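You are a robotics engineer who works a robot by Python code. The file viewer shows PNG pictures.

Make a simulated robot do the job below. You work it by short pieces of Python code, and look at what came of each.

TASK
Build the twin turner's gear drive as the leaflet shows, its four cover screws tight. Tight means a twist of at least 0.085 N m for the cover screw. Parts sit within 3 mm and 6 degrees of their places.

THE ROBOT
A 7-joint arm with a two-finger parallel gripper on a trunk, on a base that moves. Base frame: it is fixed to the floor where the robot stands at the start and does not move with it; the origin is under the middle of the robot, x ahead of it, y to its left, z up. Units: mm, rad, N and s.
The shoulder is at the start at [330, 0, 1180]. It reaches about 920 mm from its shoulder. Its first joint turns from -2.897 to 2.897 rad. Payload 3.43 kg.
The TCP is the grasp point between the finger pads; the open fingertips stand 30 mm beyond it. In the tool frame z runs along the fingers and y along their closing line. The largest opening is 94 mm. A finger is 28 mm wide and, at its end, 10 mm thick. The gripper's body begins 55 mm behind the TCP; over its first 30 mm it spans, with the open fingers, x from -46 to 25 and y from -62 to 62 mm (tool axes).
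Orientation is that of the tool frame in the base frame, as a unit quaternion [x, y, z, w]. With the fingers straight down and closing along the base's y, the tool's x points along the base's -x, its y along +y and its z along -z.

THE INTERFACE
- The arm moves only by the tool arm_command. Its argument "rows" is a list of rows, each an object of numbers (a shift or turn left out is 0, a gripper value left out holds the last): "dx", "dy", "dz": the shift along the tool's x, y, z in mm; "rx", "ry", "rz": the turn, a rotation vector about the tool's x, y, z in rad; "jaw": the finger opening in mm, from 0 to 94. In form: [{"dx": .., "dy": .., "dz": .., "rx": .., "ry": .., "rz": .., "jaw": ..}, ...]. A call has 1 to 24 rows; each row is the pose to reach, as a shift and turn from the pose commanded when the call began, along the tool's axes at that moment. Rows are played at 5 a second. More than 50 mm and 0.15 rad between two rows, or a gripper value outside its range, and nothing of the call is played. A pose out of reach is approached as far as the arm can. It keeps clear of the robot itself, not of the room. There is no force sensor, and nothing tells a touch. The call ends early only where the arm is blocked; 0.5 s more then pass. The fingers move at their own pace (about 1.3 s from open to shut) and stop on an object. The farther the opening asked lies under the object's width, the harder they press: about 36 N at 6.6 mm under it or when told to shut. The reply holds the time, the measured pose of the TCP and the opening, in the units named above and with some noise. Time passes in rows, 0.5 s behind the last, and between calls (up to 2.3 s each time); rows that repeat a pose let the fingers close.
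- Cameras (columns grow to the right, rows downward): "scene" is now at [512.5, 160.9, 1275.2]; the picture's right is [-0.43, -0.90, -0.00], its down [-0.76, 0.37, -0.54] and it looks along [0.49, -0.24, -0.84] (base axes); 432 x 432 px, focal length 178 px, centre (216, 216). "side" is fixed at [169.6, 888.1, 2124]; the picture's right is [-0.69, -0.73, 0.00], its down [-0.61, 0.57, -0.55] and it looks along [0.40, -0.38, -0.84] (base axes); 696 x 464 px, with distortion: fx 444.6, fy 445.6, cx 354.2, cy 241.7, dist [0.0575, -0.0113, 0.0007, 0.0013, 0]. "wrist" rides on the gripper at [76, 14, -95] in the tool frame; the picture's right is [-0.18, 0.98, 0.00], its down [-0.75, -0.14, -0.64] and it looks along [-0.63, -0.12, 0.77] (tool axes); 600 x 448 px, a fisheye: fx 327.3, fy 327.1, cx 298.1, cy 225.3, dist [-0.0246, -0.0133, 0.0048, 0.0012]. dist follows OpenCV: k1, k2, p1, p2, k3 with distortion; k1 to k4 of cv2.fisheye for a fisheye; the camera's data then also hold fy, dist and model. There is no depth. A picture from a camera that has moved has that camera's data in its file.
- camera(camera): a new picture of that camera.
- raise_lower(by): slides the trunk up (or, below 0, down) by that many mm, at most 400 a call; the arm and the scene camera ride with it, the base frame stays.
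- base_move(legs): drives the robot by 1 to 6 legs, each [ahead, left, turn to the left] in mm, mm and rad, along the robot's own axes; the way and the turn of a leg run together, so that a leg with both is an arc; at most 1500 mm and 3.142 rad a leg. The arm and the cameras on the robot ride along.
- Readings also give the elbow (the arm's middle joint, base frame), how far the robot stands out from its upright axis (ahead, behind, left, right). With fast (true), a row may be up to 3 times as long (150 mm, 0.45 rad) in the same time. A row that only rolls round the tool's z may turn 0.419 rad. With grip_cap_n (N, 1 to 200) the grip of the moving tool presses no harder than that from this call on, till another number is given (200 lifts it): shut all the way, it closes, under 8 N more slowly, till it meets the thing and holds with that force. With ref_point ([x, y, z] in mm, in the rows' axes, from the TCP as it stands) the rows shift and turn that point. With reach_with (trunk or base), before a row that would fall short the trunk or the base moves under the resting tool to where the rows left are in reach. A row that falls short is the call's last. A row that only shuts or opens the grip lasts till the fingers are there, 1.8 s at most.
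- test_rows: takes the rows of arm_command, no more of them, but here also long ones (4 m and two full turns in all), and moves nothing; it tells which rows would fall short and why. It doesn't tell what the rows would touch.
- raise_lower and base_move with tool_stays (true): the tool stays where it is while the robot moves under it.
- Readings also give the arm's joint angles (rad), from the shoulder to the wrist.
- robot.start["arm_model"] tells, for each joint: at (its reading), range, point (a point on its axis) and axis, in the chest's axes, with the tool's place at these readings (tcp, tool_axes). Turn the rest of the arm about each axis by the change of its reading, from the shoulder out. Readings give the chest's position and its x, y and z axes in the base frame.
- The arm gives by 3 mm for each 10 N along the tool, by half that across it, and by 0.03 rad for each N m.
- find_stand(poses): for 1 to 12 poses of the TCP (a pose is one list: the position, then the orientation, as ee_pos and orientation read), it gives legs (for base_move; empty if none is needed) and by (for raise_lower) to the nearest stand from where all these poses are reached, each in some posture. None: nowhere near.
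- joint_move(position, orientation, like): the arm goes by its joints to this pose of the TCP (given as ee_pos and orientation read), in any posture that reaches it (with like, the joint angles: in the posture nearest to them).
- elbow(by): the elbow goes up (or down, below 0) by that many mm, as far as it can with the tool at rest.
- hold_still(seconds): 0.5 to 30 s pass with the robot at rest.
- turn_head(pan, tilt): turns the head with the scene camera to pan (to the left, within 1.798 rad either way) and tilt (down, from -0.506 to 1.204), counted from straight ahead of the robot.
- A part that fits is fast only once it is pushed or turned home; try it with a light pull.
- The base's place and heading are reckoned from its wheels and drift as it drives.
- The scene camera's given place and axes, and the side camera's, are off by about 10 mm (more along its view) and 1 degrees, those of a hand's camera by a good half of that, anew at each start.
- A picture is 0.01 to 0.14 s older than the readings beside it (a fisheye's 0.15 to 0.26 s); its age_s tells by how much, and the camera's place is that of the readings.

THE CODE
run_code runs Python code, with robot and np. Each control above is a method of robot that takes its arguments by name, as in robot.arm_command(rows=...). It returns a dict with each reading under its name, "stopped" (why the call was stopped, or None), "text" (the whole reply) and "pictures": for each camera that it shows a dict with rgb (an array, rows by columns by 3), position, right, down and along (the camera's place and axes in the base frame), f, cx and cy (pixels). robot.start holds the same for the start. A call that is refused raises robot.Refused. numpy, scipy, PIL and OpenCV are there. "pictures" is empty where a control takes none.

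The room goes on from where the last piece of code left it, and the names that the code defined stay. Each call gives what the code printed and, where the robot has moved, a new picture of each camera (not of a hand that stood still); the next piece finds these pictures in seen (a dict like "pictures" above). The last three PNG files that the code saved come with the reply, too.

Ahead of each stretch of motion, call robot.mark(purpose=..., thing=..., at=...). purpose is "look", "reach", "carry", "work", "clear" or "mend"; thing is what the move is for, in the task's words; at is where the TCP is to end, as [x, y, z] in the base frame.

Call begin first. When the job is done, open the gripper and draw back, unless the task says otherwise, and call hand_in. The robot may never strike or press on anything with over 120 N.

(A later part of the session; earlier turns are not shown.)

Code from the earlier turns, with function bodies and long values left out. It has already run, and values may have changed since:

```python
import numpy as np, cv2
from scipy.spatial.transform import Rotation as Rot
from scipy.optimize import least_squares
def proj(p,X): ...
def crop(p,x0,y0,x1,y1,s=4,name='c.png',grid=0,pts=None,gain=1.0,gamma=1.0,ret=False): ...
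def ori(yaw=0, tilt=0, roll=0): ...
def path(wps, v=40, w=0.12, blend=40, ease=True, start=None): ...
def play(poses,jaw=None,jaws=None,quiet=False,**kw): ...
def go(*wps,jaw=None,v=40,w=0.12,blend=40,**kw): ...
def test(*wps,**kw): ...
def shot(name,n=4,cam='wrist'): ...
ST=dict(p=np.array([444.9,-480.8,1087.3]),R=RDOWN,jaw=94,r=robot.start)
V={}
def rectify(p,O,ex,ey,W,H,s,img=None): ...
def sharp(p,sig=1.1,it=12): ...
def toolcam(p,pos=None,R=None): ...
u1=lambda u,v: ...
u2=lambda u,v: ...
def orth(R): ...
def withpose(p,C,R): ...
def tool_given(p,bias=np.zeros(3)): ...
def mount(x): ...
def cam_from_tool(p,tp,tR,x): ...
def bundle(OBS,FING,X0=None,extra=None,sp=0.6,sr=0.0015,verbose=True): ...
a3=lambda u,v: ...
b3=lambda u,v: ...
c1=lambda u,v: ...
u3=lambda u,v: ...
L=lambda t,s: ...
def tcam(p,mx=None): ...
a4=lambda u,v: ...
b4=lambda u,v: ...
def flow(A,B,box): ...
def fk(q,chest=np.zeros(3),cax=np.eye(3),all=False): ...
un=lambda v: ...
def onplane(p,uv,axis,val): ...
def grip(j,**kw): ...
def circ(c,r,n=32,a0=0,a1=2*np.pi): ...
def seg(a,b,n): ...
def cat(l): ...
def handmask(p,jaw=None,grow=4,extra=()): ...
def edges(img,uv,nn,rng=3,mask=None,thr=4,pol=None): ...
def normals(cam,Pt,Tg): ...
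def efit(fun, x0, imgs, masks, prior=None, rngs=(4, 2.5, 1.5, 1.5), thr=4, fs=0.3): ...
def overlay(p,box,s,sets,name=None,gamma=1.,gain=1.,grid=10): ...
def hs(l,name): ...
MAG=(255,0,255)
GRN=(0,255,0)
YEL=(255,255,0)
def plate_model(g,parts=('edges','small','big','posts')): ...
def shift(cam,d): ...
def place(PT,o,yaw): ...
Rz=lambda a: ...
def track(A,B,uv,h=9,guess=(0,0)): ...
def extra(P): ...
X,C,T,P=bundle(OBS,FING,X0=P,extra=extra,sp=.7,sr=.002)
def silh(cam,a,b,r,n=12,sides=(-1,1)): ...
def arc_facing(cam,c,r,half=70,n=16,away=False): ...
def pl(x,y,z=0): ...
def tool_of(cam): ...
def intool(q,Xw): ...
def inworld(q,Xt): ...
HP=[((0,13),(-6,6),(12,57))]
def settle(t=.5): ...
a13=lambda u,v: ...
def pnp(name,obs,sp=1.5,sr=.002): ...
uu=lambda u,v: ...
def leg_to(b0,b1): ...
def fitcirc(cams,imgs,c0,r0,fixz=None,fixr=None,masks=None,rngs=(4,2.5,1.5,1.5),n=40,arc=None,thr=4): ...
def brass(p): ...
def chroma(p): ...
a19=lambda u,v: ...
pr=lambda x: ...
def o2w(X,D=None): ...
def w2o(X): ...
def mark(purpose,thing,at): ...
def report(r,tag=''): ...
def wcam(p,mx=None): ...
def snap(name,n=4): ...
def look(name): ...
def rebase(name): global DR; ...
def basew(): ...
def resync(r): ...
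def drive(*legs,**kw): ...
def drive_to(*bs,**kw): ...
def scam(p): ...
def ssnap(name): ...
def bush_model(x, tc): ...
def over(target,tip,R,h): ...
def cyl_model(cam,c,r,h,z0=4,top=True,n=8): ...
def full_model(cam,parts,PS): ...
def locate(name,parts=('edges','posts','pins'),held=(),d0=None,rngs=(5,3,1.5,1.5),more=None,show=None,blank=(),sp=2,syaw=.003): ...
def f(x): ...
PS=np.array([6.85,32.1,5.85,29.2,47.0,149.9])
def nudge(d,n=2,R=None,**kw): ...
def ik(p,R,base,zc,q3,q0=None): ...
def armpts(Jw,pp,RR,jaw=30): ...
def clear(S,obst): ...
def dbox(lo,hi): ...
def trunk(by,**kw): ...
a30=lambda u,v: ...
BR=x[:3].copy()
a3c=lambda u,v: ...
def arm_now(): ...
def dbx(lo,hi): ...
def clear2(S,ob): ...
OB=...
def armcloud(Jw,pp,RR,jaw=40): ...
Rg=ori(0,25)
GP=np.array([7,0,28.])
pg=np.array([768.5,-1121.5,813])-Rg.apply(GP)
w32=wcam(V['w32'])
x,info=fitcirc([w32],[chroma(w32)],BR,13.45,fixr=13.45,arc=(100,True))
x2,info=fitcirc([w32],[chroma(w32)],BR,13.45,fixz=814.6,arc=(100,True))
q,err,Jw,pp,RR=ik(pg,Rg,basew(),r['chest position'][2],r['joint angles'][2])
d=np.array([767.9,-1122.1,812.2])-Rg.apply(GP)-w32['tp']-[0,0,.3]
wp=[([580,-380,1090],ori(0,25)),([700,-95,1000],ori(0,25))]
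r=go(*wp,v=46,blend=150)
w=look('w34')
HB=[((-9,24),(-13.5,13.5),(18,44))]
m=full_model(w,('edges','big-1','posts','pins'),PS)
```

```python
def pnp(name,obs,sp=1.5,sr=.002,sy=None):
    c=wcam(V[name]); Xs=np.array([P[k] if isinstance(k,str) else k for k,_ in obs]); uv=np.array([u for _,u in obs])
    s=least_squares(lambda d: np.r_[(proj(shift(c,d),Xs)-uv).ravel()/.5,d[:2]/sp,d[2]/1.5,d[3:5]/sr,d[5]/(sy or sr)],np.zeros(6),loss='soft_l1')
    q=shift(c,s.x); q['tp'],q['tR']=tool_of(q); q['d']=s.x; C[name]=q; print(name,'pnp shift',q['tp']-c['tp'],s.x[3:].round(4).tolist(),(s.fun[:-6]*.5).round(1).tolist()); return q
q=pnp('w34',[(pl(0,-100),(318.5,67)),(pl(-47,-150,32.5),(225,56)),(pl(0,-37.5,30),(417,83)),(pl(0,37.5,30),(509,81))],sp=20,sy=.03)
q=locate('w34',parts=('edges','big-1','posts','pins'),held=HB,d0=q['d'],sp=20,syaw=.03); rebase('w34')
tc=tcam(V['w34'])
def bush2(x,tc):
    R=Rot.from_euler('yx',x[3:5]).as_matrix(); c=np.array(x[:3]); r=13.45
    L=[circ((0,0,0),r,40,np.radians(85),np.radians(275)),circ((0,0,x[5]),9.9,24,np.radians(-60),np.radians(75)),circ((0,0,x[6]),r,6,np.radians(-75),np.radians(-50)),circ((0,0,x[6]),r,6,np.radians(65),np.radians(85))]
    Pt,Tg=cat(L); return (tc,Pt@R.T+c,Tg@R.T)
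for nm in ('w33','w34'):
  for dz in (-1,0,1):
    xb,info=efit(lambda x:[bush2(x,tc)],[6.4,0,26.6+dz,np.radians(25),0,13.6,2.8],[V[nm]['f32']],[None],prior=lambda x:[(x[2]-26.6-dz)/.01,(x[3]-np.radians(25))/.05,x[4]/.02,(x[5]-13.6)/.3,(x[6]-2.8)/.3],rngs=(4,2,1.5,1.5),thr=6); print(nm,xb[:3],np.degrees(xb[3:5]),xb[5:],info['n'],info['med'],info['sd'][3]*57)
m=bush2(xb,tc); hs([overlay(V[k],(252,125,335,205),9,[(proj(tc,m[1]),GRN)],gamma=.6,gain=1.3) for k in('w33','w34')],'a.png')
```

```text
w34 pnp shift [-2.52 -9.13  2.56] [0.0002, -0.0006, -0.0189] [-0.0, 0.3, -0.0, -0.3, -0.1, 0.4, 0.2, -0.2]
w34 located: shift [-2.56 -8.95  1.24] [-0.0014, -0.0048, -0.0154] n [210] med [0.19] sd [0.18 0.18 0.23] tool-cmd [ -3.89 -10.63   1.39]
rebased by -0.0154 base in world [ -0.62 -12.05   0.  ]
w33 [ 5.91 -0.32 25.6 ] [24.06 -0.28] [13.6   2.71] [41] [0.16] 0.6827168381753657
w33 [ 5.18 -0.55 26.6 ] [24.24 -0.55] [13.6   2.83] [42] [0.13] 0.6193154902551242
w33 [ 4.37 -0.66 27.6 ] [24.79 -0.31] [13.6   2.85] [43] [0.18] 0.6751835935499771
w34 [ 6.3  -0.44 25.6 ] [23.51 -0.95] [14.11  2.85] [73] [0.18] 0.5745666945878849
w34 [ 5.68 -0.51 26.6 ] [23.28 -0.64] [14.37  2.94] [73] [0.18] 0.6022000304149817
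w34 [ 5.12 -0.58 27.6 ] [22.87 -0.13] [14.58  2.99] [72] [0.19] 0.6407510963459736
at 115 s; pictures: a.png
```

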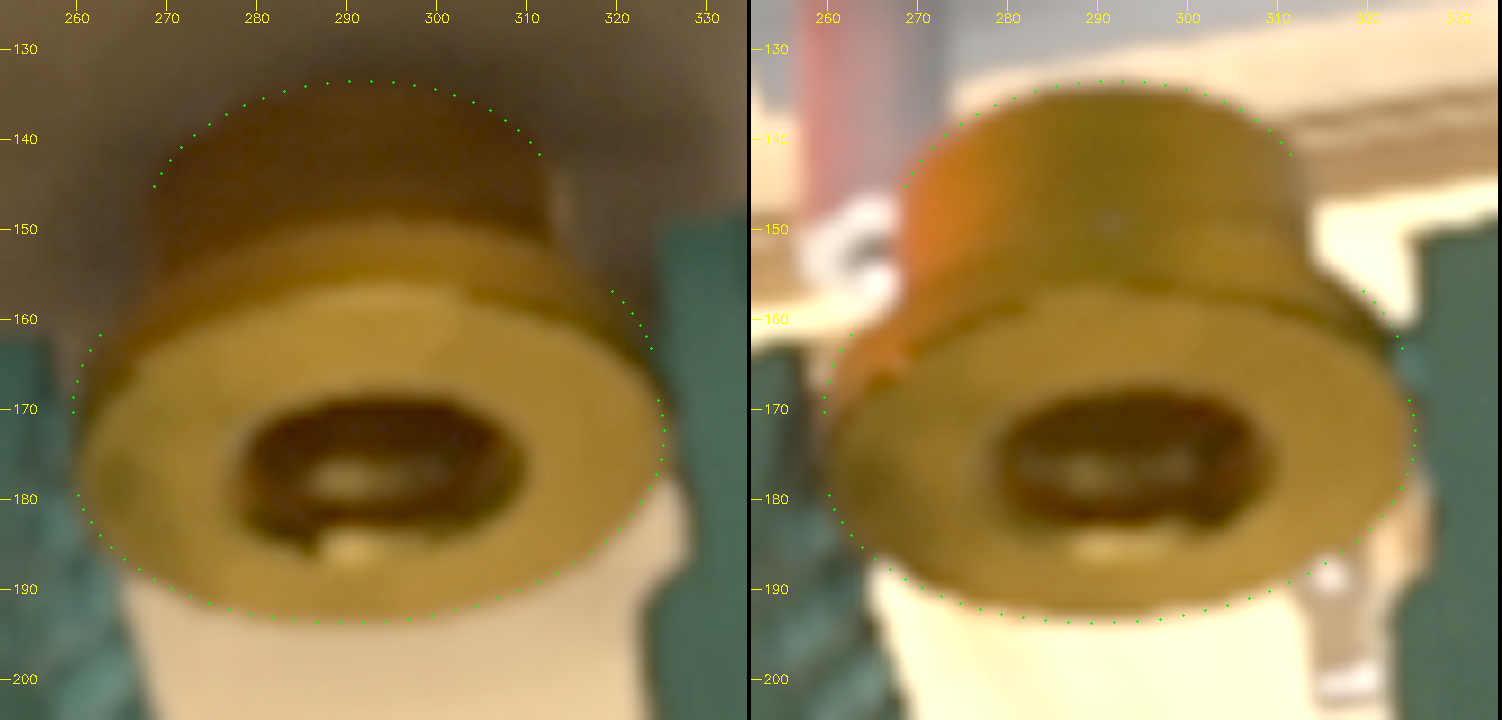

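```python
def bush3(x,tc,a0=80,a1=280):
    R=Rot.from_euler('yx',x[3:5]).as_matrix(); c=np.array(x[:3]); Pt,Tg=circ((0,0,0),x[5],60,np.radians(a0),np.radians(a1)); return (tc,Pt@R.T+c,Tg@R.T)
# reference: first bushing, concentric with its hole in w27
h=intool(C['w27'],pl(0,100,4.6)); print('hole in tool',h)
for nm in('w23','w25','w26','w27'):
    for lab,im in (('rgb',V[nm]['f32']),('chroma',chroma(V[nm]))):
        mk=np.zeros((448,600),bool); mk[:,319:]=True; mk[185:,:270]=True
        xb,info=efit(lambda x:[bush3(x,tc,-115,330-115)],[3.5,0,25.7,0,0,13.45],[im],[mk],prior=lambda x:[(x[2]-25.7)/.01,x[3]/.005,x[4]/.005],rngs=(2,1.5,1.5),thr=5) if 0 else efit(lambda x:[bush3(x,tc,115,290)],[3.5,0,25.7,0,0,13.45],[im],[mk],prior=lambda x:[(x[2]-25.7)/.01,x[3]/.005,x[4]/.005],rngs=(2,1.5,1.5),thr=5)
        print(nm,lab,xb[[0,1,2,5]],info['n'],info['med'],info['sd'][5].round(2))
for nm in('w33','w34'):
    for lab,im in (('rgb',V[nm]['f32']),('chroma',chroma(V[nm]))):
        xb,info=efit(lambda x:[bush3(x,tc)],[5.7,-.5,26.6,np.radians(24.6),0,13.5],[im],[None],prior=lambda x:[(x[5]-13.5)/.005,(x[3]-np.radians(24.7))/.01,x[4]/.01],rngs=(2,1.5,1.5),thr=5)
        print(nm,lab,xb[:3],np.degrees(xb[3:5]),info['n'],info['med'],info['sd'][:3])
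print(wcam(V['w33'])['tp'],w32['tp'])
```

```text
hole in tool [ 3.45  0.08 26.28]
w23 rgb [ 2.84  0.31 25.7  13.28] [24] [0.22] 0.12
w23 chroma [ 2.71 -0.28 25.7  12.87] [42] [0.2] 0.09
w25 rgb [ 2.99 -0.09 25.7  13.14] [38] [0.13] 0.09
w25 chroma [ 3.46 -0.03 25.7  13.44] [40] [0.12] 0.11
w26 rgb [ 3.01 -0.05 25.7  13.16] [38] [0.1] 0.09
w26 chroma [ 3.46 -0.03 25.7  13.45] [40] [0.16] 0.09
w27 rgb [ 2.86 -0.21 25.7  13.1 ] [40] [0.19] 0.09
w27 chroma [ 3.73  0.34 25.7  13.83] [39] [0.21] 0.12
w33 rgb [ 4.73 -0.59 27.21] [24.62 -0.33] [59] [0.13] [0.28 0.05 0.36]
w33 chroma [ 5.31 -0.42 26.61] [24.34  0.24] [60] [0.13] [0.37 0.08 0.45]
w34 rgb [ 4.96 -0.71 27.16] [25.   -0.67] [58] [0.13] [0.31 0.05 0.4 ]
w34 chroma [ 5.09 -0.59 27.16] [24.77 -0.24] [60] [0.16] [0.3  0.06 0.39]
[  762.88 -1121.05   839.49] [  761.78 -1122.89   889.96]
at 115 s; pictures: none, as the robot has not moved
```

```python
tip=np.array([11.9,-.4,39.1]); R0=ori(0,24.7); g=over(pl(0,-100),tip,R0,4)-[-1.3,-1.6,1.4]
r=go((g+[-4,0,40],R0),(g,R0),v=32)
look('w35'); q=locate('w35',parts=('edges','posts','pins'),held=HB); e=pl(0,-100)-inworld(q,tip); print('to go',e,'axis',q['tR']@[np.sin(.43),0,np.cos(.43)])
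overlay(V['w35'],(252,115,335,205),9,[(proj(q,circ(pl(0,-100),10)[0]),YEL)],'a.png',gamma=.6,gain=1.5)
```

```text
t 116.6 ee [733.74 -87.07 906.3 ] ee-cmd [ 0.55 -1.33  1.5 ] rot [0.0, 0.002, -0.007] jaw 25.9 q [1.31, 1.28, -2.29, 2.25, 0.42, -1.12, 1.35] 
 t 117.1 ee [733.84 -86.98 906.3 ] ee-cmd [ 0.66 -1.23  1.5 ] rot [0.002, 0.002, -0.006] jaw 25.9 q [1.31, 1.28, -2.29, 2.25, 0.42, -1.12, 1.35] 
w35 located: shift [-0.56  0.06  0.57] [-0.0008, -0.0031, 0.0011] n [157] med [0.24] sd [0.06 0.12 0.1 ] tool-cmd [-0.08 -0.53  1.85]
to go [-1.29 -0.92 -4.47] axis [ 0. -0. -1.]
at 117 s; pictures: scene, wrist, side, a.png
```

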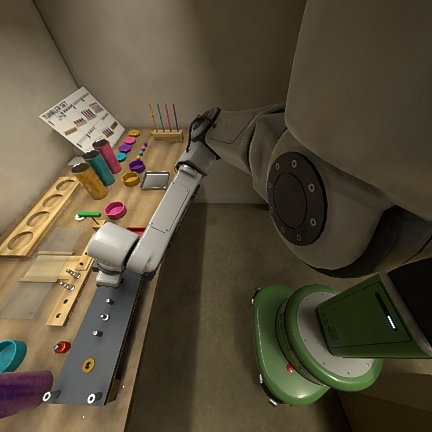

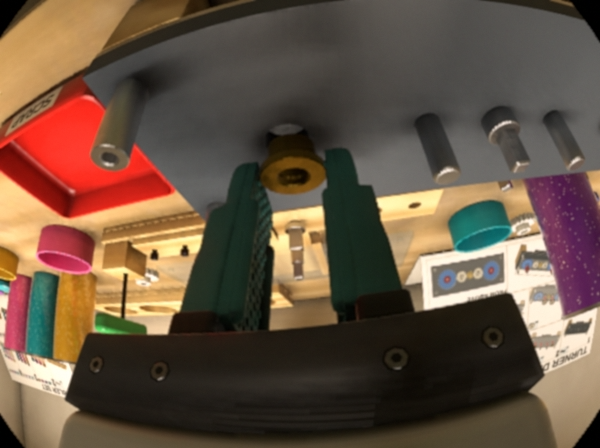

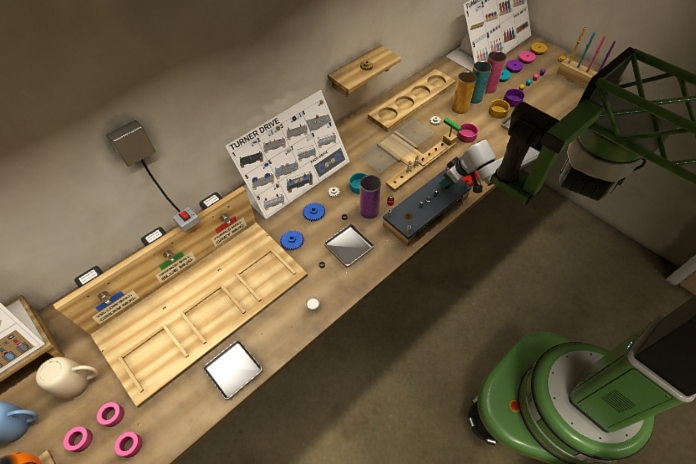

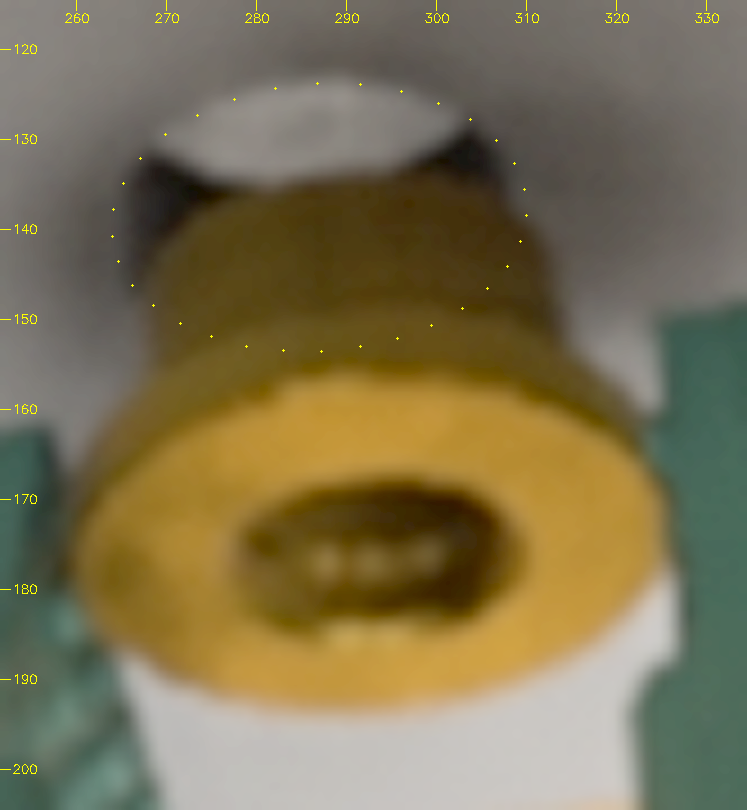

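```python
mark('work','brass bushing into the right hole',pl(-6,-100,34))
p0=ST['p']+[e[0],e[1],0]
r=play([(p0+[0,0,-z],ST['R']) for z in (1,3,4.5,6.5,8.5,10.5)],quiet=True)
look('w36'); q=locate('w36',parts=('edges','posts','pins'),held=HB); e=pl(0,-100)-inworld(q,tip); print('to go',e,flow(V['w35'],V['w36'],(270,158,318,190)))
overlay(V['w36'],(252,115,335,205),9,[(proj(q,circ(pl(0,-100),10)[0]),YEL)],'a.png',gamma=.6,gain=1.5)
```

```text
t 119.1 ee [732.63 -87.34 899.7 ] ee-cmd [ 0.73 -0.67  5.4 ] rot [-0.0, -0.008, -0.005] jaw 25.9 q [1.32, 1.28, -2.31, 2.24, 0.39, -1.1, 1.36] 
w36 located: shift [-0.7   0.3   0.73] [-0.0026, -0.0055, 0.0023] n [164] med [0.19] sd [0.05 0.1  0.09] tool-cmd [ 0.88 -1.17  5.84]
to go [-1.42  0.68  1.99] (array([ 1.38, -1.91], dtype=float32), 0.151)
at 119 s; pictures: scene, wrist, side, a.png
```

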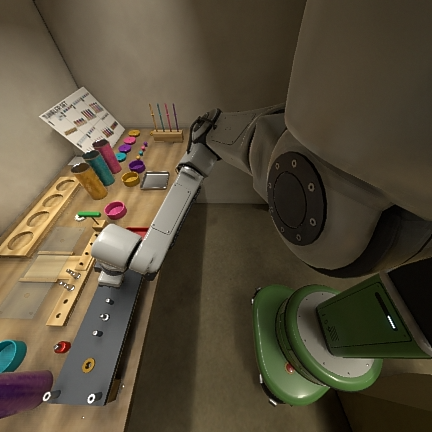

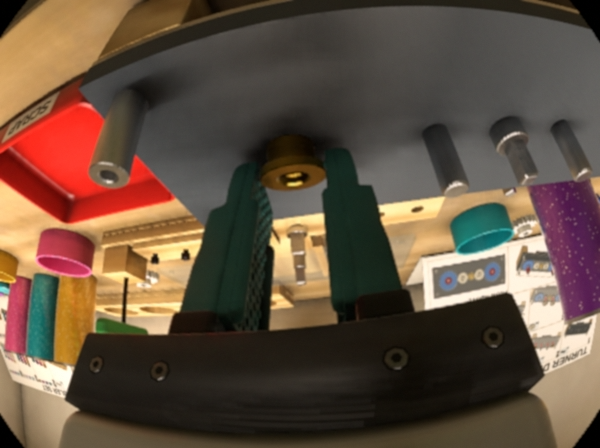

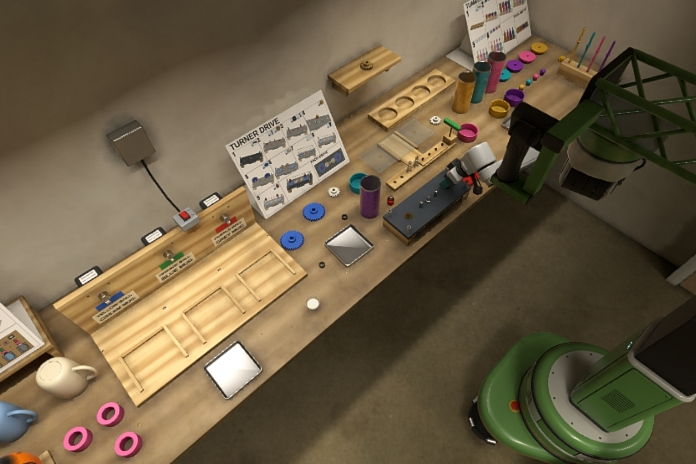

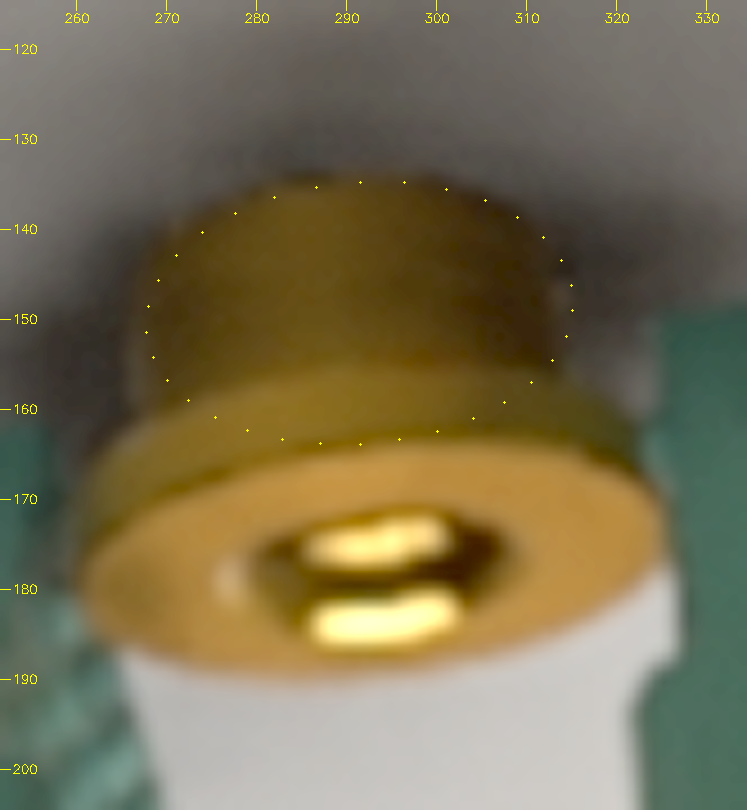

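```python
rim=intool(q,pl(-10,-100,0)); print('rim in tool',rim,'hole',intool(q,pl(0,-100)))
def bush4(x,tc):
    R=Rot.from_euler('yx',x[3:5]).as_matrix(); c=np.array(x[:3]); r=13.35
    L=[circ((0,0,0),r,40,np.radians(85),np.radians(275)),circ((0,0,-.3),r-.3,24,np.radians(-60),np.radians(75)),circ((0,0,13.8),9.9,24,np.radians(-60),np.radians(75)),circ((0,0,3.3),r,16,np.radians(-50),np.radians(65))]
    Pt,Tg=cat(L); return (tc,Pt@R.T+c,Tg@R.T)
for nm,a0 in (('w35',24.6),('w36',35)):
  for z0 in (23.5,24.5,25.5,26.5):
    xb,info=efit(lambda x:[bush4(x,tc)],[5.9+(26-z0)*.6-(.6 if nm=='w36' else 0),-.4,z0,np.radians(a0),0],[V[nm]['f32']],[None],prior=lambda x:[(x[2]-z0)/.01,x[4]/.05],rngs=(3,2,1.5,1.5),thr=4)
    R=Rot.from_euler('yx',xb[3:5]); qq=C[nm]; ne=inworld(qq,xb[:3]+R.apply([9.9,0,13.8]))-pl(0,-100); bc=inworld(qq,xb[:3]+R.apply([0,0,14.4]))-pl(0,-100)
    print(nm,xb[:3],np.degrees(xb[3:5]),info['n'],info['med'],'near edge',ne,'bottom centre',bc,'flange',inworld(qq,xb[:3])-pl(0,-100))
m=bush4(xb,tc); overlay(V['w36'],(252,115,335,205),9,[(proj(tc,m[1]),GRN)],'a.png',gamma=.6,gain=1.5)
```

```text
rim in tool [21.36  0.34 32.4 ] hole [12.33  0.26 36.69]
w35 [ 7.22  0.03 23.5 ] [25.66  0.25] [90] [0.29] near edge [-11.11   1.41   6.94] bottom centre [-1.22  1.32  6.19] flange [-1.01  1.41 20.59]
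w35 [ 6.63 -0.14 24.5 ] [25.16  0.36] [90] [0.19] near edge [-10.03   1.21   6.19] bottom centre [-0.14  1.11  5.53] flange [-0.05  1.23 19.93]
w35 [ 6.05 -0.26 25.5 ] [24.63  0.29] [89] [0.17] near edge [-8.97  1.09  5.43] bottom centre [0.93 1.   4.86] flange [ 0.89  1.1  19.26]
w35 [ 5.49 -0.38 26.5 ] [24.05  0.23] [86] [0.21] near edge [-7.89  0.97  4.66] bottom centre [2.01 0.89 4.2 ] flange [ 1.82  0.98 18.59]
w36 [ 6.63  0.09 23.5 ] [36.01  0.27] [89] [0.22] near edge [-12.79  -0.09   2.61] bottom centre [-3.17 -0.2   0.21] flange [-0.52 -0.12 14.36]
w36 [ 6.04 -0.09 24.5 ] [35.64  0.32] [87] [0.2] near edge [-11.75  -0.29   1.89] bottom centre [-2.11 -0.41 -0.46] flange [ 0.44 -0.31 13.71]
w36 [ 5.45 -0.25 25.5 ] [35.26  0.45] [81] [0.2] near edge [-10.71  -0.47   1.15] bottom centre [-1.06 -0.6  -1.12] flange [ 1.4  -0.48 13.07]
w36 [ 4.86 -0.34 26.5 ] [34.9   0.53] [80] [0.22] near edge [-9.67 -0.58  0.43] bottom centre [-0.   -0.72 -1.79] flange [ 2.37 -0.58 12.42]
at 119 s; pictures: a.png
```

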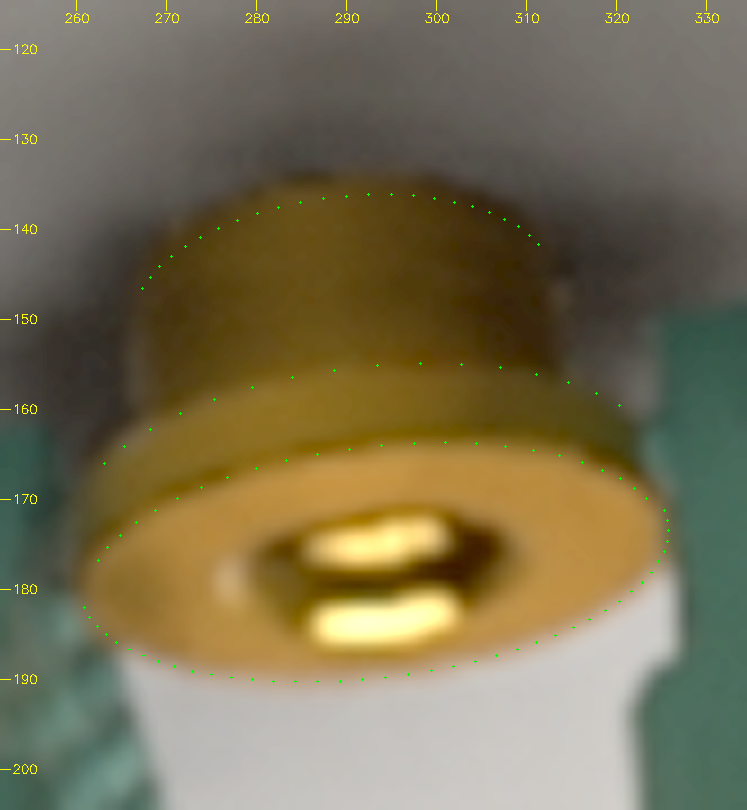

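```python
mark('mend','brass bushing tipped in the right hole',pl(-11,-100,38))
tip=np.array([13.3,-.35,38.1]); t0=ST['p']+ST['R'].apply(tip); t1=pl(0,-100)+[-.6,.9,-3.8]; print(t0-pl(0,-100))
ps=[]
for f_ in (.3,.6,.85,1):
    R=ori(0,24.7+10.3*f_); tt=t0+(t1-t0)*min(1,f_*1.6); ps.append((tt-R.apply(tip),R))
r=play(ps,quiet=True); look('w37'); q=locate('w37',parts=('edges','posts','pins'),held=HB)
def bfit(nm,a0,z0=26.3):
    qq=C[nm]; xb,info=efit(lambda x:[bush4(x,tc)],[5,-.35,z0,np.radians(a0),0],[V[nm]['f32']],[None],prior=lambda x:[(x[2]-z0)/.01,x[4]/.05],rngs=(4,3,2,1.5,1.5),thr=4)
    R=Rot.from_euler('yx',xb[3:5]); print(nm,xb[:3],np.degrees(xb[3:5]),info['n'],info['med'],'bottom centre',inworld(qq,xb[:3]+R.apply([0,0,14.4]))-pl(0,-100),'flange',inworld(qq,xb[:3])-pl(0,-100)); return xb
xb=bfit('w37',35); m=bush4(xb,tc)
overlay(V['w37'],(252,115,335,205),9,[(proj(tc,m[1]),GRN),(proj(q,circ(pl(0,-100),10)[0]),YEL)],'a.png',gamma=.6,gain=1.5)
```

```text
[-1.68  0.73 -7.58]
 t 120.6 ee [725.27 -88.99 900.1 ] ee-cmd [-0.58 -2.5   3.36] rot [0.003, -0.001, -0.003] jaw 25.9 q [1.44, 1.19, -2.4, 2.24, 0.09, -1.06, 1.38] 
w37 located: shift [-1.03  0.11  0.85] [-0.0004, -0.0036, 0.0012] n [159] med [0.24] sd [0.04 0.11 0.08] tool-cmd [-1.   -1.9   3.64]
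w37 [ 4.95 -0.37 26.3 ] [36.08  0.74] [77] [0.28] bottom centre [-1.69 -1.18 -0.08] flange [-1.46 -1.04 14.32]
at 121 s; pictures: scene, wrist, side, a.png
```

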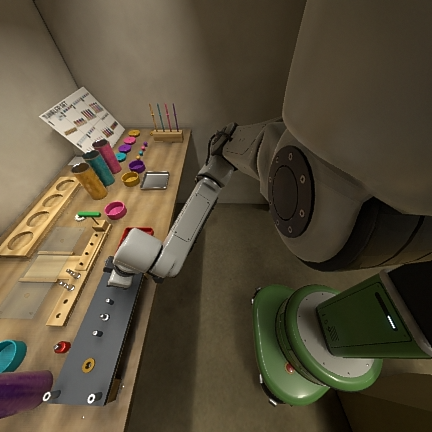

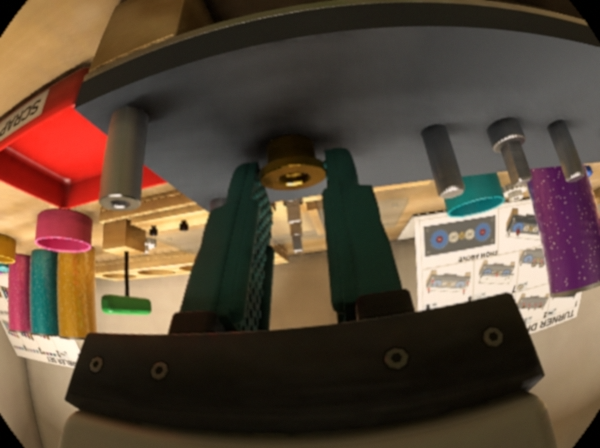

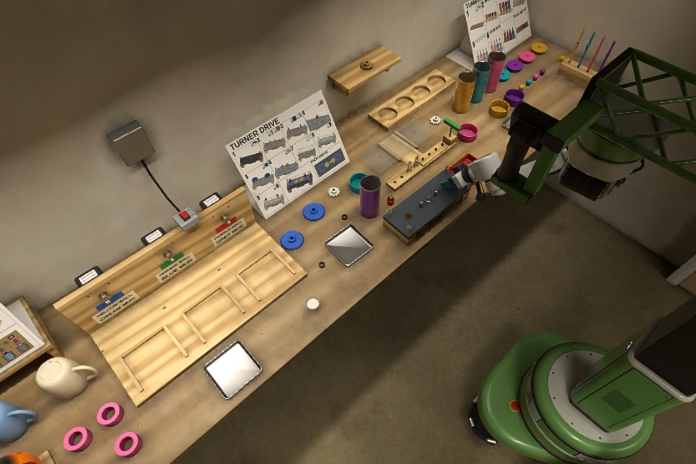

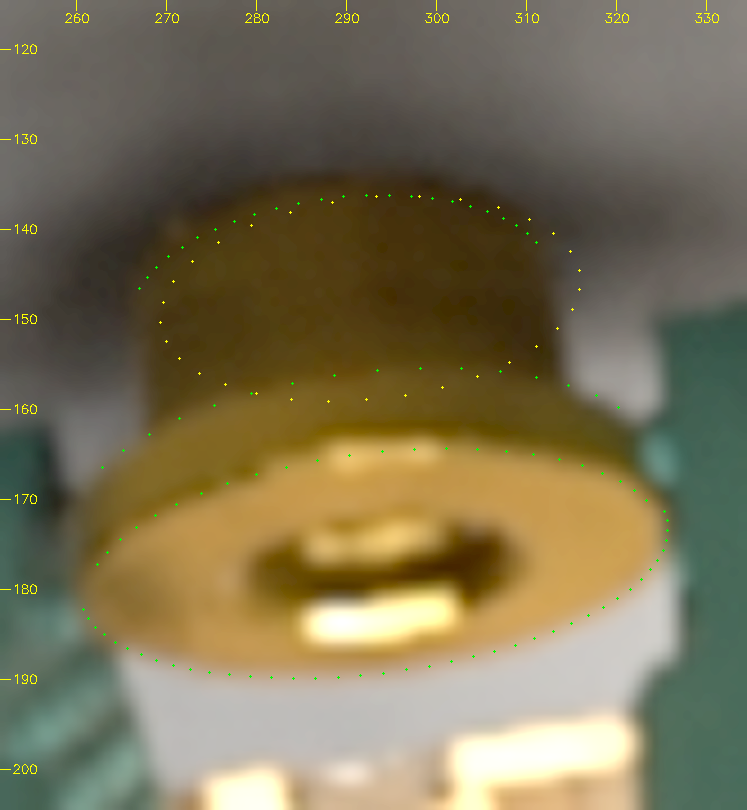

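```python
p0=ST['p'].copy()
r=play([(p0+d,ST['R']) for d in np.array([[.7,.5,.5],[1.4,1.0,.5],[2.1,1.5,.3]])],quiet=True)
look('w38'); q=locate('w38',parts=('edges','posts','pins'),held=HB); xb=bfit('w38',36)
overlay(V['w38'],(252,115,335,205),7,[(proj(q,circ(pl(0,-100),10)[0]),YEL)],'a.png',gamma=.6,gain=1.5)
```

```text
t 121.9 ee [727.67 -86.07 899.3 ] ee-cmd [-0.28 -1.07  2.26] rot [0.001, 0.006, -0.004] jaw 25.9 q [1.43, 1.19, -2.39, 2.24, 0.1, -1.06, 1.38] 
w38 located: shift [-0.85 -0.53  0.72] [-0.0014, -0.0037, -0.0002] n [160] med [0.23] sd [0.04 0.11 0.08] tool-cmd [-1.09 -2.39  2.86]
w38 [ 4.85 -0.39 26.3 ] [38.99  0.78] [83] [0.32] bottom centre [-0.53 -0.26 -0.52] flange [ 0.5  -0.1  13.84]
at 122 s; pictures: scene, wrist, side, a.png
```

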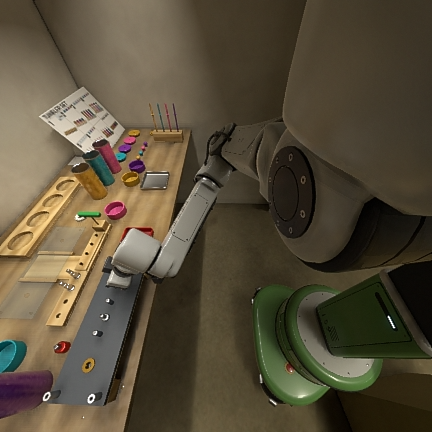

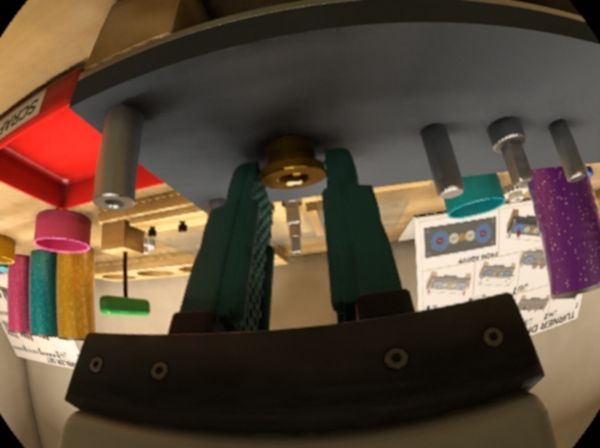

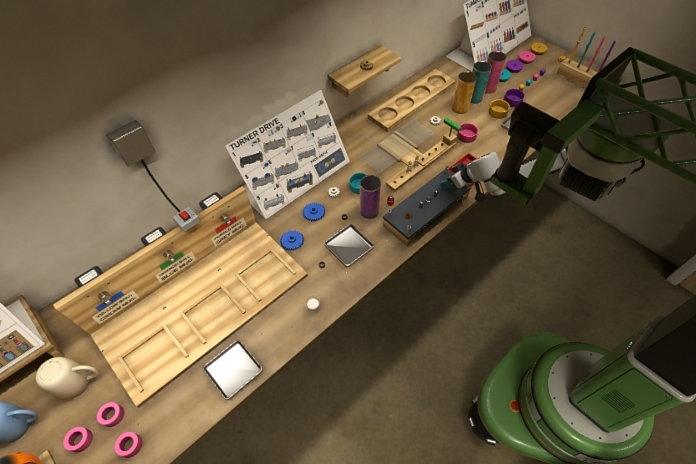

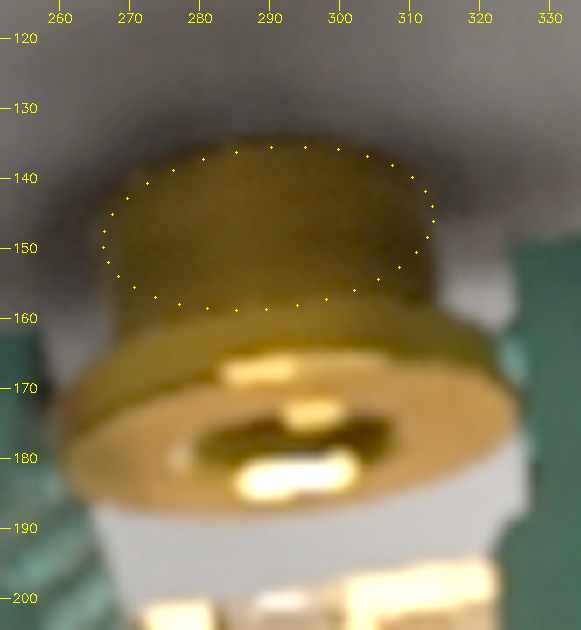

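```python
p0=ST['p'].copy()
r=play([(p0+d,ST['R']) for d in np.array([[0,0,1.3],[.7,.2,1.4]])],quiet=True)
look('w39'); q=locate('w39',parts=('edges','posts','pins'),held=HB); xb=bfit('w39',39)
```

```text
t 123.7 ee [727.46 -86.46 899.9 ] ee-cmd [-1.2  -1.67  1.46] rot [-0.0, 0.006, -0.006] jaw 25.9 q [1.43, 1.19, -2.39, 2.24, 0.1, -1.07, 1.38] 
w39 located: shift [-1.08  0.08  0.78] [-0.0024, -0.0031, 0.0] n [158] med [0.24] sd [0.04 0.11 0.08] tool-cmd [-1.73 -1.99  1.73]
w39 [ 4.84 -0.36 26.3 ] [39.33  0.97] [84] [0.36] bottom centre [-0.56  0.3  -0.23] flange [ 0.57  0.51 14.13]
at 124 s; pictures: scene, wrist, side
```

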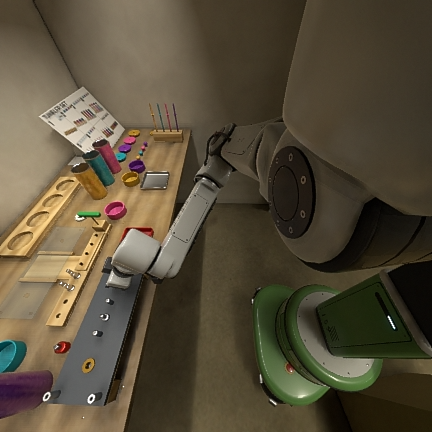

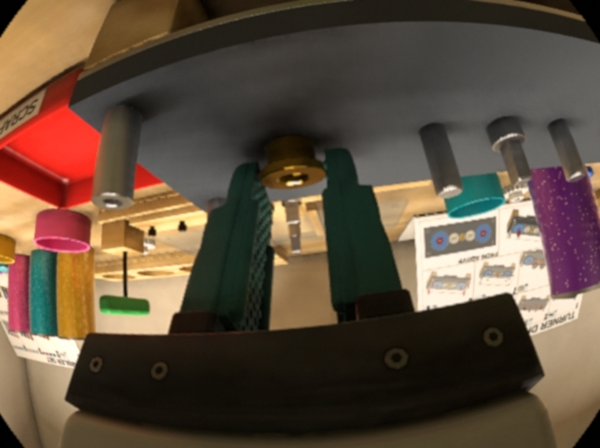

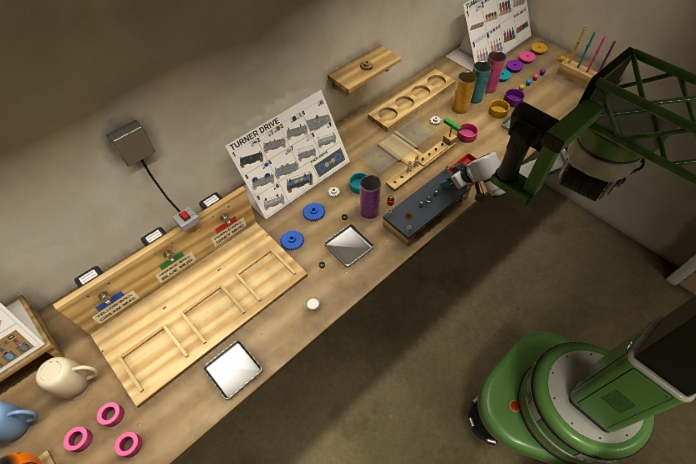

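```python
mark('work','brass bushing into the right hole',pl(-11,-100,33))
p0=ST['p'].copy()
r=play([(p0+d,ST['R']) for d in np.array([[-.2,-.3,-1.5],[-.6,-.3,-3],[-1.2,-.3,-4.5],[-1.5,-.3,-6]])],quiet=True)
look('w40'); q=locate('w40',parts=('edges','posts','pins'),held=HB); xb=bfit('w40',38)
overlay(V['w40'],(252,115,335,205),7,[(proj(q,circ(pl(0,-100),10)[0]),YEL)],'a.png',gamma=.6,gain=1.5)
```

```text
t 125.3 ee [727.82 -87.57 897.2 ] ee-cmd [ 0.67 -2.48  4.76] rot [-0.006, -0.011, -0.008] jaw 25.9 q [1.44, 1.18, -2.4, 2.23, 0.07, -1.07, 1.38] 
w40 located: shift [-0.8   0.49  1.15] [-0.0001, -0.0035, -0.0] n [157] med [0.25] sd [0.04 0.11 0.08] tool-cmd [-0.19 -2.01  6.42]
w40 [ 4.28 -0.35 26.3 ] [42.66 -0.42] [79] [0.32] bottom centre [-0.24  0.03 -0.96] flange [ 1.48  0.05 13.34]
at 125 s; pictures: scene, wrist, side, a.png
```

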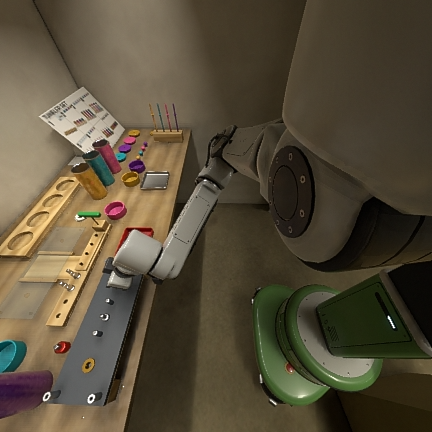

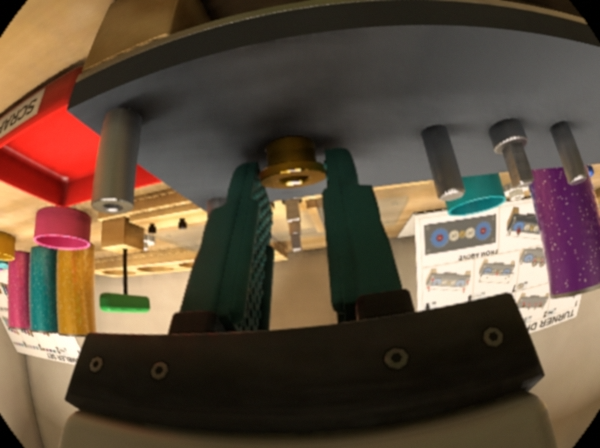

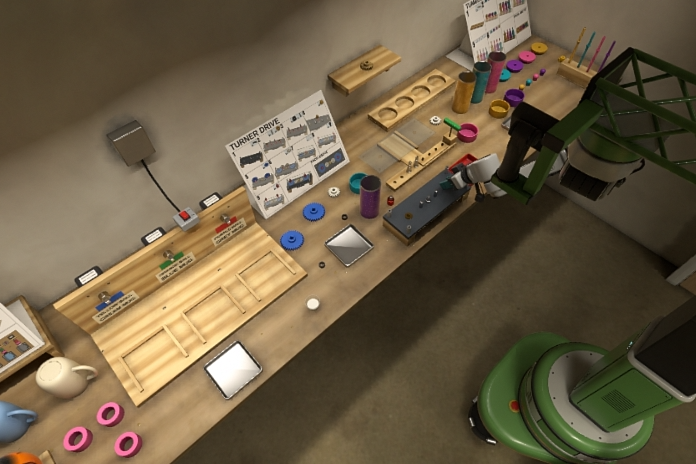

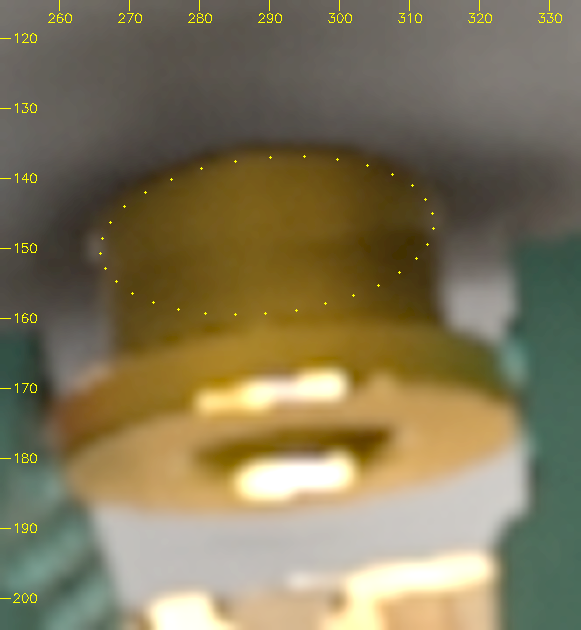

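```python
mark('mend','brass bushing cocked in the right hole',pl(-12,-100,36))
p0=ST['p'].copy()
r=play([(p0+d,ST['R']) for d in np.array([[0,0,1.5],[-.3,0,3]])],quiet=True)
look('w41'); q=locate('w41',parts=('edges','posts','pins'),held=HB); xb=bfit('w41',41)
```

```text
t 126.4 ee [726.38 -85.83 897.3 ] ee-cmd [-0.48 -0.73  1.86] rot [-0.007, -0.003, -0.006] jaw 25.9 q [1.44, 1.18, -2.4, 2.24, 0.08, -1.08, 1.38] 
w41 located: shift [-0.14 -0.21  1.09] [-0.0011, -0.0034, 0.0013] n [156] med [0.22] sd [0.04 0.11 0.09] tool-cmd [-0.48 -1.94  3.45]
w41 [ 4.21 -0.41 26.3 ] [43.17 -1.07] [74] [0.24] bottom centre [-1.14  0.07 -0.94] flange [ 0.79 -0.   13.33]
at 126 s; pictures: scene, wrist, side
```

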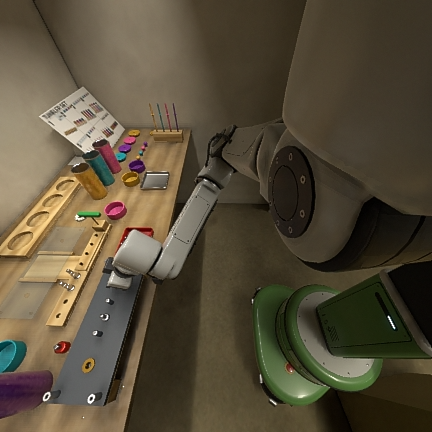

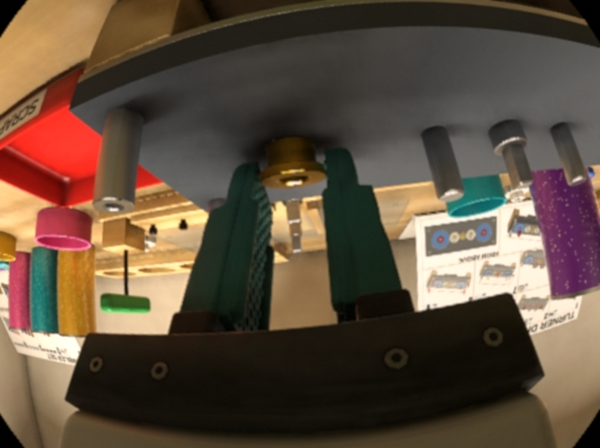

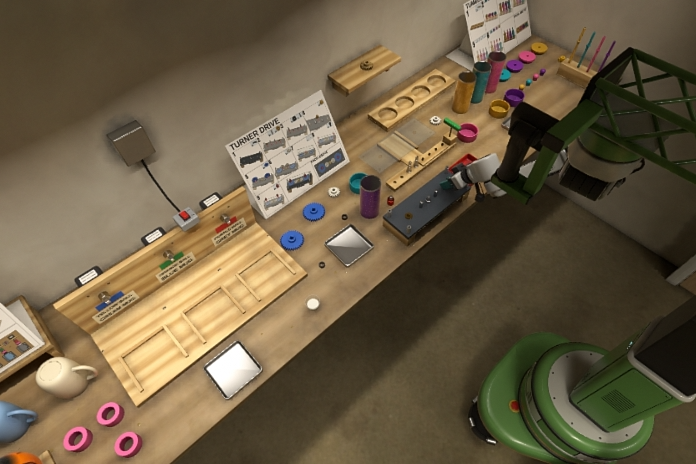

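```python
def bfit(nm,a0,z0=25.5):
    qq=C[nm]; xb,info=efit(lambda x:[bush4(x,tc)],[4.7,-.35,z0,np.radians(a0),0],[V[nm]['f32']],[None],prior=lambda x:[(x[2]-z0)/.01,x[4]/.02],rngs=(3,2,1.5,1.5),thr=4)
    R=Rot.from_euler('yx',xb[3:5]); t=xb[:3]+R.apply([0,0,14.9]); e=inworld(qq,t)-pl(0,-100); print(nm,xb[:3],np.degrees(xb[3:5]),info['n'],info['med'],'bottom centre',e,'flange',inworld(qq,xb[:3])-pl(0,-100)); return t,e
tip,e=bfit('w41',43)
t0=ST['p']+ST['R'].apply(tip); ps=[]
for f_,dx,dz in ((.0,0,3),(.4,.3,4.3),(.8,.7,4.3),(1,1,4.3)):
    R=ori(0,35+7.8*f_); ps.append((t0+[-e[0]*dx,0,dz]-R.apply(tip),R))
r=play(ps,quiet=True); look('w42'); q=locate('w42',parts=('edges','posts','pins'),held=HB); tip,e=bfit('w42',43)
overlay(V['w42'],(252,115,335,205),7,[(proj(q,circ(pl(0,-100),10)[0]),YEL)],'a.png',gamma=.6,gain=1.5)
```

```text
w41 [ 4.68 -0.38 25.5 ] [43.47 -0.97] [75] [0.24] bottom centre [-2.13  0.09 -1.04] flange [-0.05  0.03 13.71]
 t 128.1 ee [722.17 -85.89 899.9 ] ee-cmd [-1.69 -0.79  1.68] rot [-0.003, 0.002, -0.004] jaw 25.9 q [1.53, 1.12, -2.46, 2.21, -0.14, -1.01, 1.4] 
w42 located: shift [-1.01  0.15 -0.18] [-0.0026, -0.0037, -0.0017] n [162] med [0.24] sd [0.04 0.11 0.07] tool-cmd [-2.38 -0.59  1.31]
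w42 [ 4.7  -0.46 25.5 ] [43.66 -1.05] [84] [0.4] bottom centre [-2.14  1.59  1.09] flange [-1.97  1.45 15.98]
at 128 s; pictures: scene, wrist, side, a.png
```

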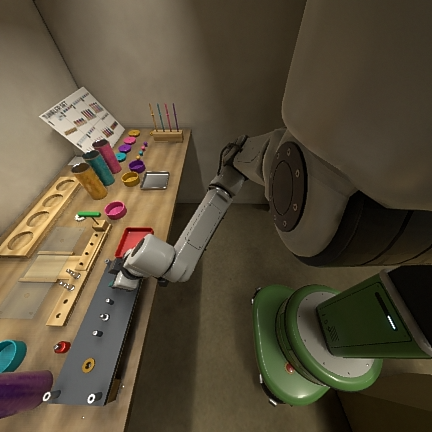

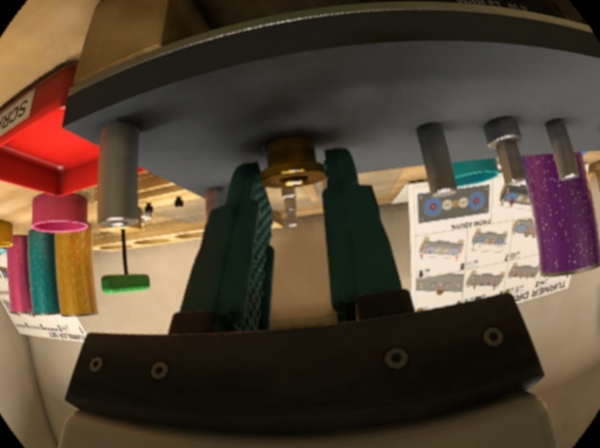

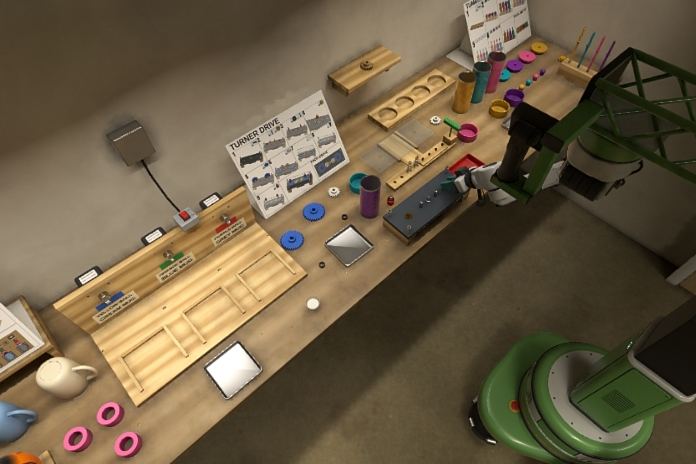

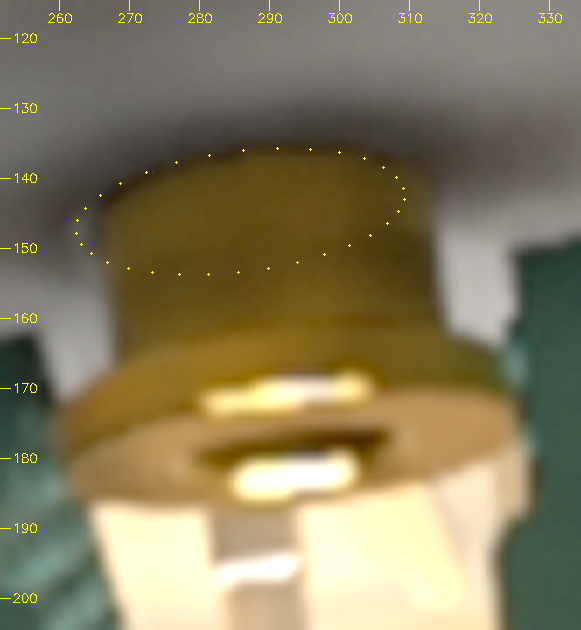

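```python
def chroma2(p):
    f=p['f32']; return 100*(f[...,0]-f[...,2])/(f.sum(-1)+30)
for nm in ('w36','w37','w38','w39','w40','w41','w42'):
    q=C[nm]; out=[]
    for h in (0,.5):
        x,info=efit(lambda x:[(q,*cat([arc_facing(q,pl(x[0],-100+x[1],h),9.9,75,30)]))],[-1,0],[chroma2(V[nm])],[None],rngs=(4,3,2,1.5),thr=1.5); out.append((x.round(2).tolist(),info['n'],info['med']))
    print(nm,out)
# the hole's own outline in w35 against the plate model
q=C['w35']; x,info=efit(lambda x:[(q,*cat([circ(pl(x[0],-100+x[1]),x[2],30,np.radians(135),np.radians(290))]))],[0,0,10],[V['w35']['f32']],[None],rngs=(2,1.5,1.5),thr=3,prior=lambda x:[(x[2]-10)/.2]); print('hole w35',x,info['n'],info['med'])
for nm in('w14','w15','w16','w17','w34'):
    q=locate(nm,parts=('edges','posts','pin1'),held=HB if nm=='w34' else HP,sp=10) if nm!='w17' else None
    if q is None: continue
    x,info=efit(lambda x:[(q,*circ(pl(x[0],-100+x[1]),x[2],40))],[0,0,10],[V[nm]['f32']],[None],rngs=(2,1.5,1.5),thr=3); print('   hole',x,info['n'],info['med'])
```

```text
w36 [([-0.93, -0.42], [30], [0.24]), ([-1.49, -0.34], [30], [0.21])]
w37 [([-2.48, -1.26], [30], [0.2]), ([-3.29, -1.19], [30], [0.26])]
w38 [([-1.37, -0.21], [30], [0.16]), ([-2.16, -0.07], [30], [0.15])]
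w39 [([-0.86, 0.48], [30], [0.17]), ([-1.66, 0.54], [30], [0.18])]
w40 [([-1.46, 0.2], [30], [0.12]), ([-2.28, 0.29], [30], [0.13])]
w41 [([-2.19, 0.33], [30], [0.17]), ([-3.01, 0.41], [30], [0.21])]
w42 [([-0.26, 1.13], [30], [0.11]), ([-1.38, 1.27], [30], [0.14])]
hole w35 [-0.3   0.11  9.76] [29] [0.2]
w14 located: shift [-0.1   0.38  1.22] [-0.002, -0.0007, -0.0032] n [211] med [0.21] sd [0.13 0.14 0.09] tool-cmd [1.21 0.75 2.18]
   hole [0.13 0.11 9.94] [40] [0.16]
w15 located: shift [ 0.03 -0.14  1.37] [-0.0027, -0.0011, -0.0019] n [199] med [0.17] sd [0.1  0.11 0.09] tool-cmd [1.5  0.43 7.31]
   hole [ 0.22 -0.02  9.86] [39] [0.12]
w16 located: shift [0.1  0.44 1.58] [0.0001, -0.0022, -0.0017] n [256] med [0.15] sd [0.23 0.22 0.12] tool-cmd [-0.12 -0.36  1.17]
   hole [ 0.36 -0.43  9.56] [40] [0.07]
w34 located: shift [-0.12  0.06  1.24] [-0.0016, -0.0049, -0.0003] n [156] med [0.16] sd [0.17 0.23 0.26] tool-cmd [-1.48 -1.6   1.39]
   hole [-0.2  -0.03  9.85] [40] [0.14]
at 128 s; pictures: none, as the robot has not moved
```

```python
nudge([2.2,-1.4,0],2); look('w43'); q=locate('w43',parts=('edges','posts','pins'),held=HB); tip,e=bfit('w43',43,25.6)
def sil(nm,h):
    q=C[nm]; x,info=efit(lambda x:[(q,*cat([arc_facing(q,pl(x[0],-100+x[1],h),9.9,75,30)]))],[0,0],[chroma2(V[nm])],[None],rngs=(4,3,2,1.5),thr=1.5); print('silhouette at h',round(h,2),x,info['med'])
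sil('w43',e[2])
```

```text
t 129.2 ee [725.15 -86.69 898.7 ] ee-cmd [-0.91 -0.19  0.48] rot [-0.003, 0.002, -0.004] jaw 25.9 q [1.52, 1.12, -2.45, 2.21, -0.14, -1.01, 1.4] 
w43 located: shift [-1.19  0.35  0.24] [-0.0012, -0.0039, -0.0002] n [166] med [0.27] sd [0.04 0.11 0.07] tool-cmd [-2.15 -0.47  0.46]
w43 [ 4.64 -0.37 25.6 ] [43.4  -0.72] [73] [0.28] bottom centre [0.49 0.36 0.2 ] flange [ 0.58  0.28 15.1 ]
silhouette at h 0.2 [0.18 0.12] [0.12]
at 129 s; pictures: scene, wrist, side
```

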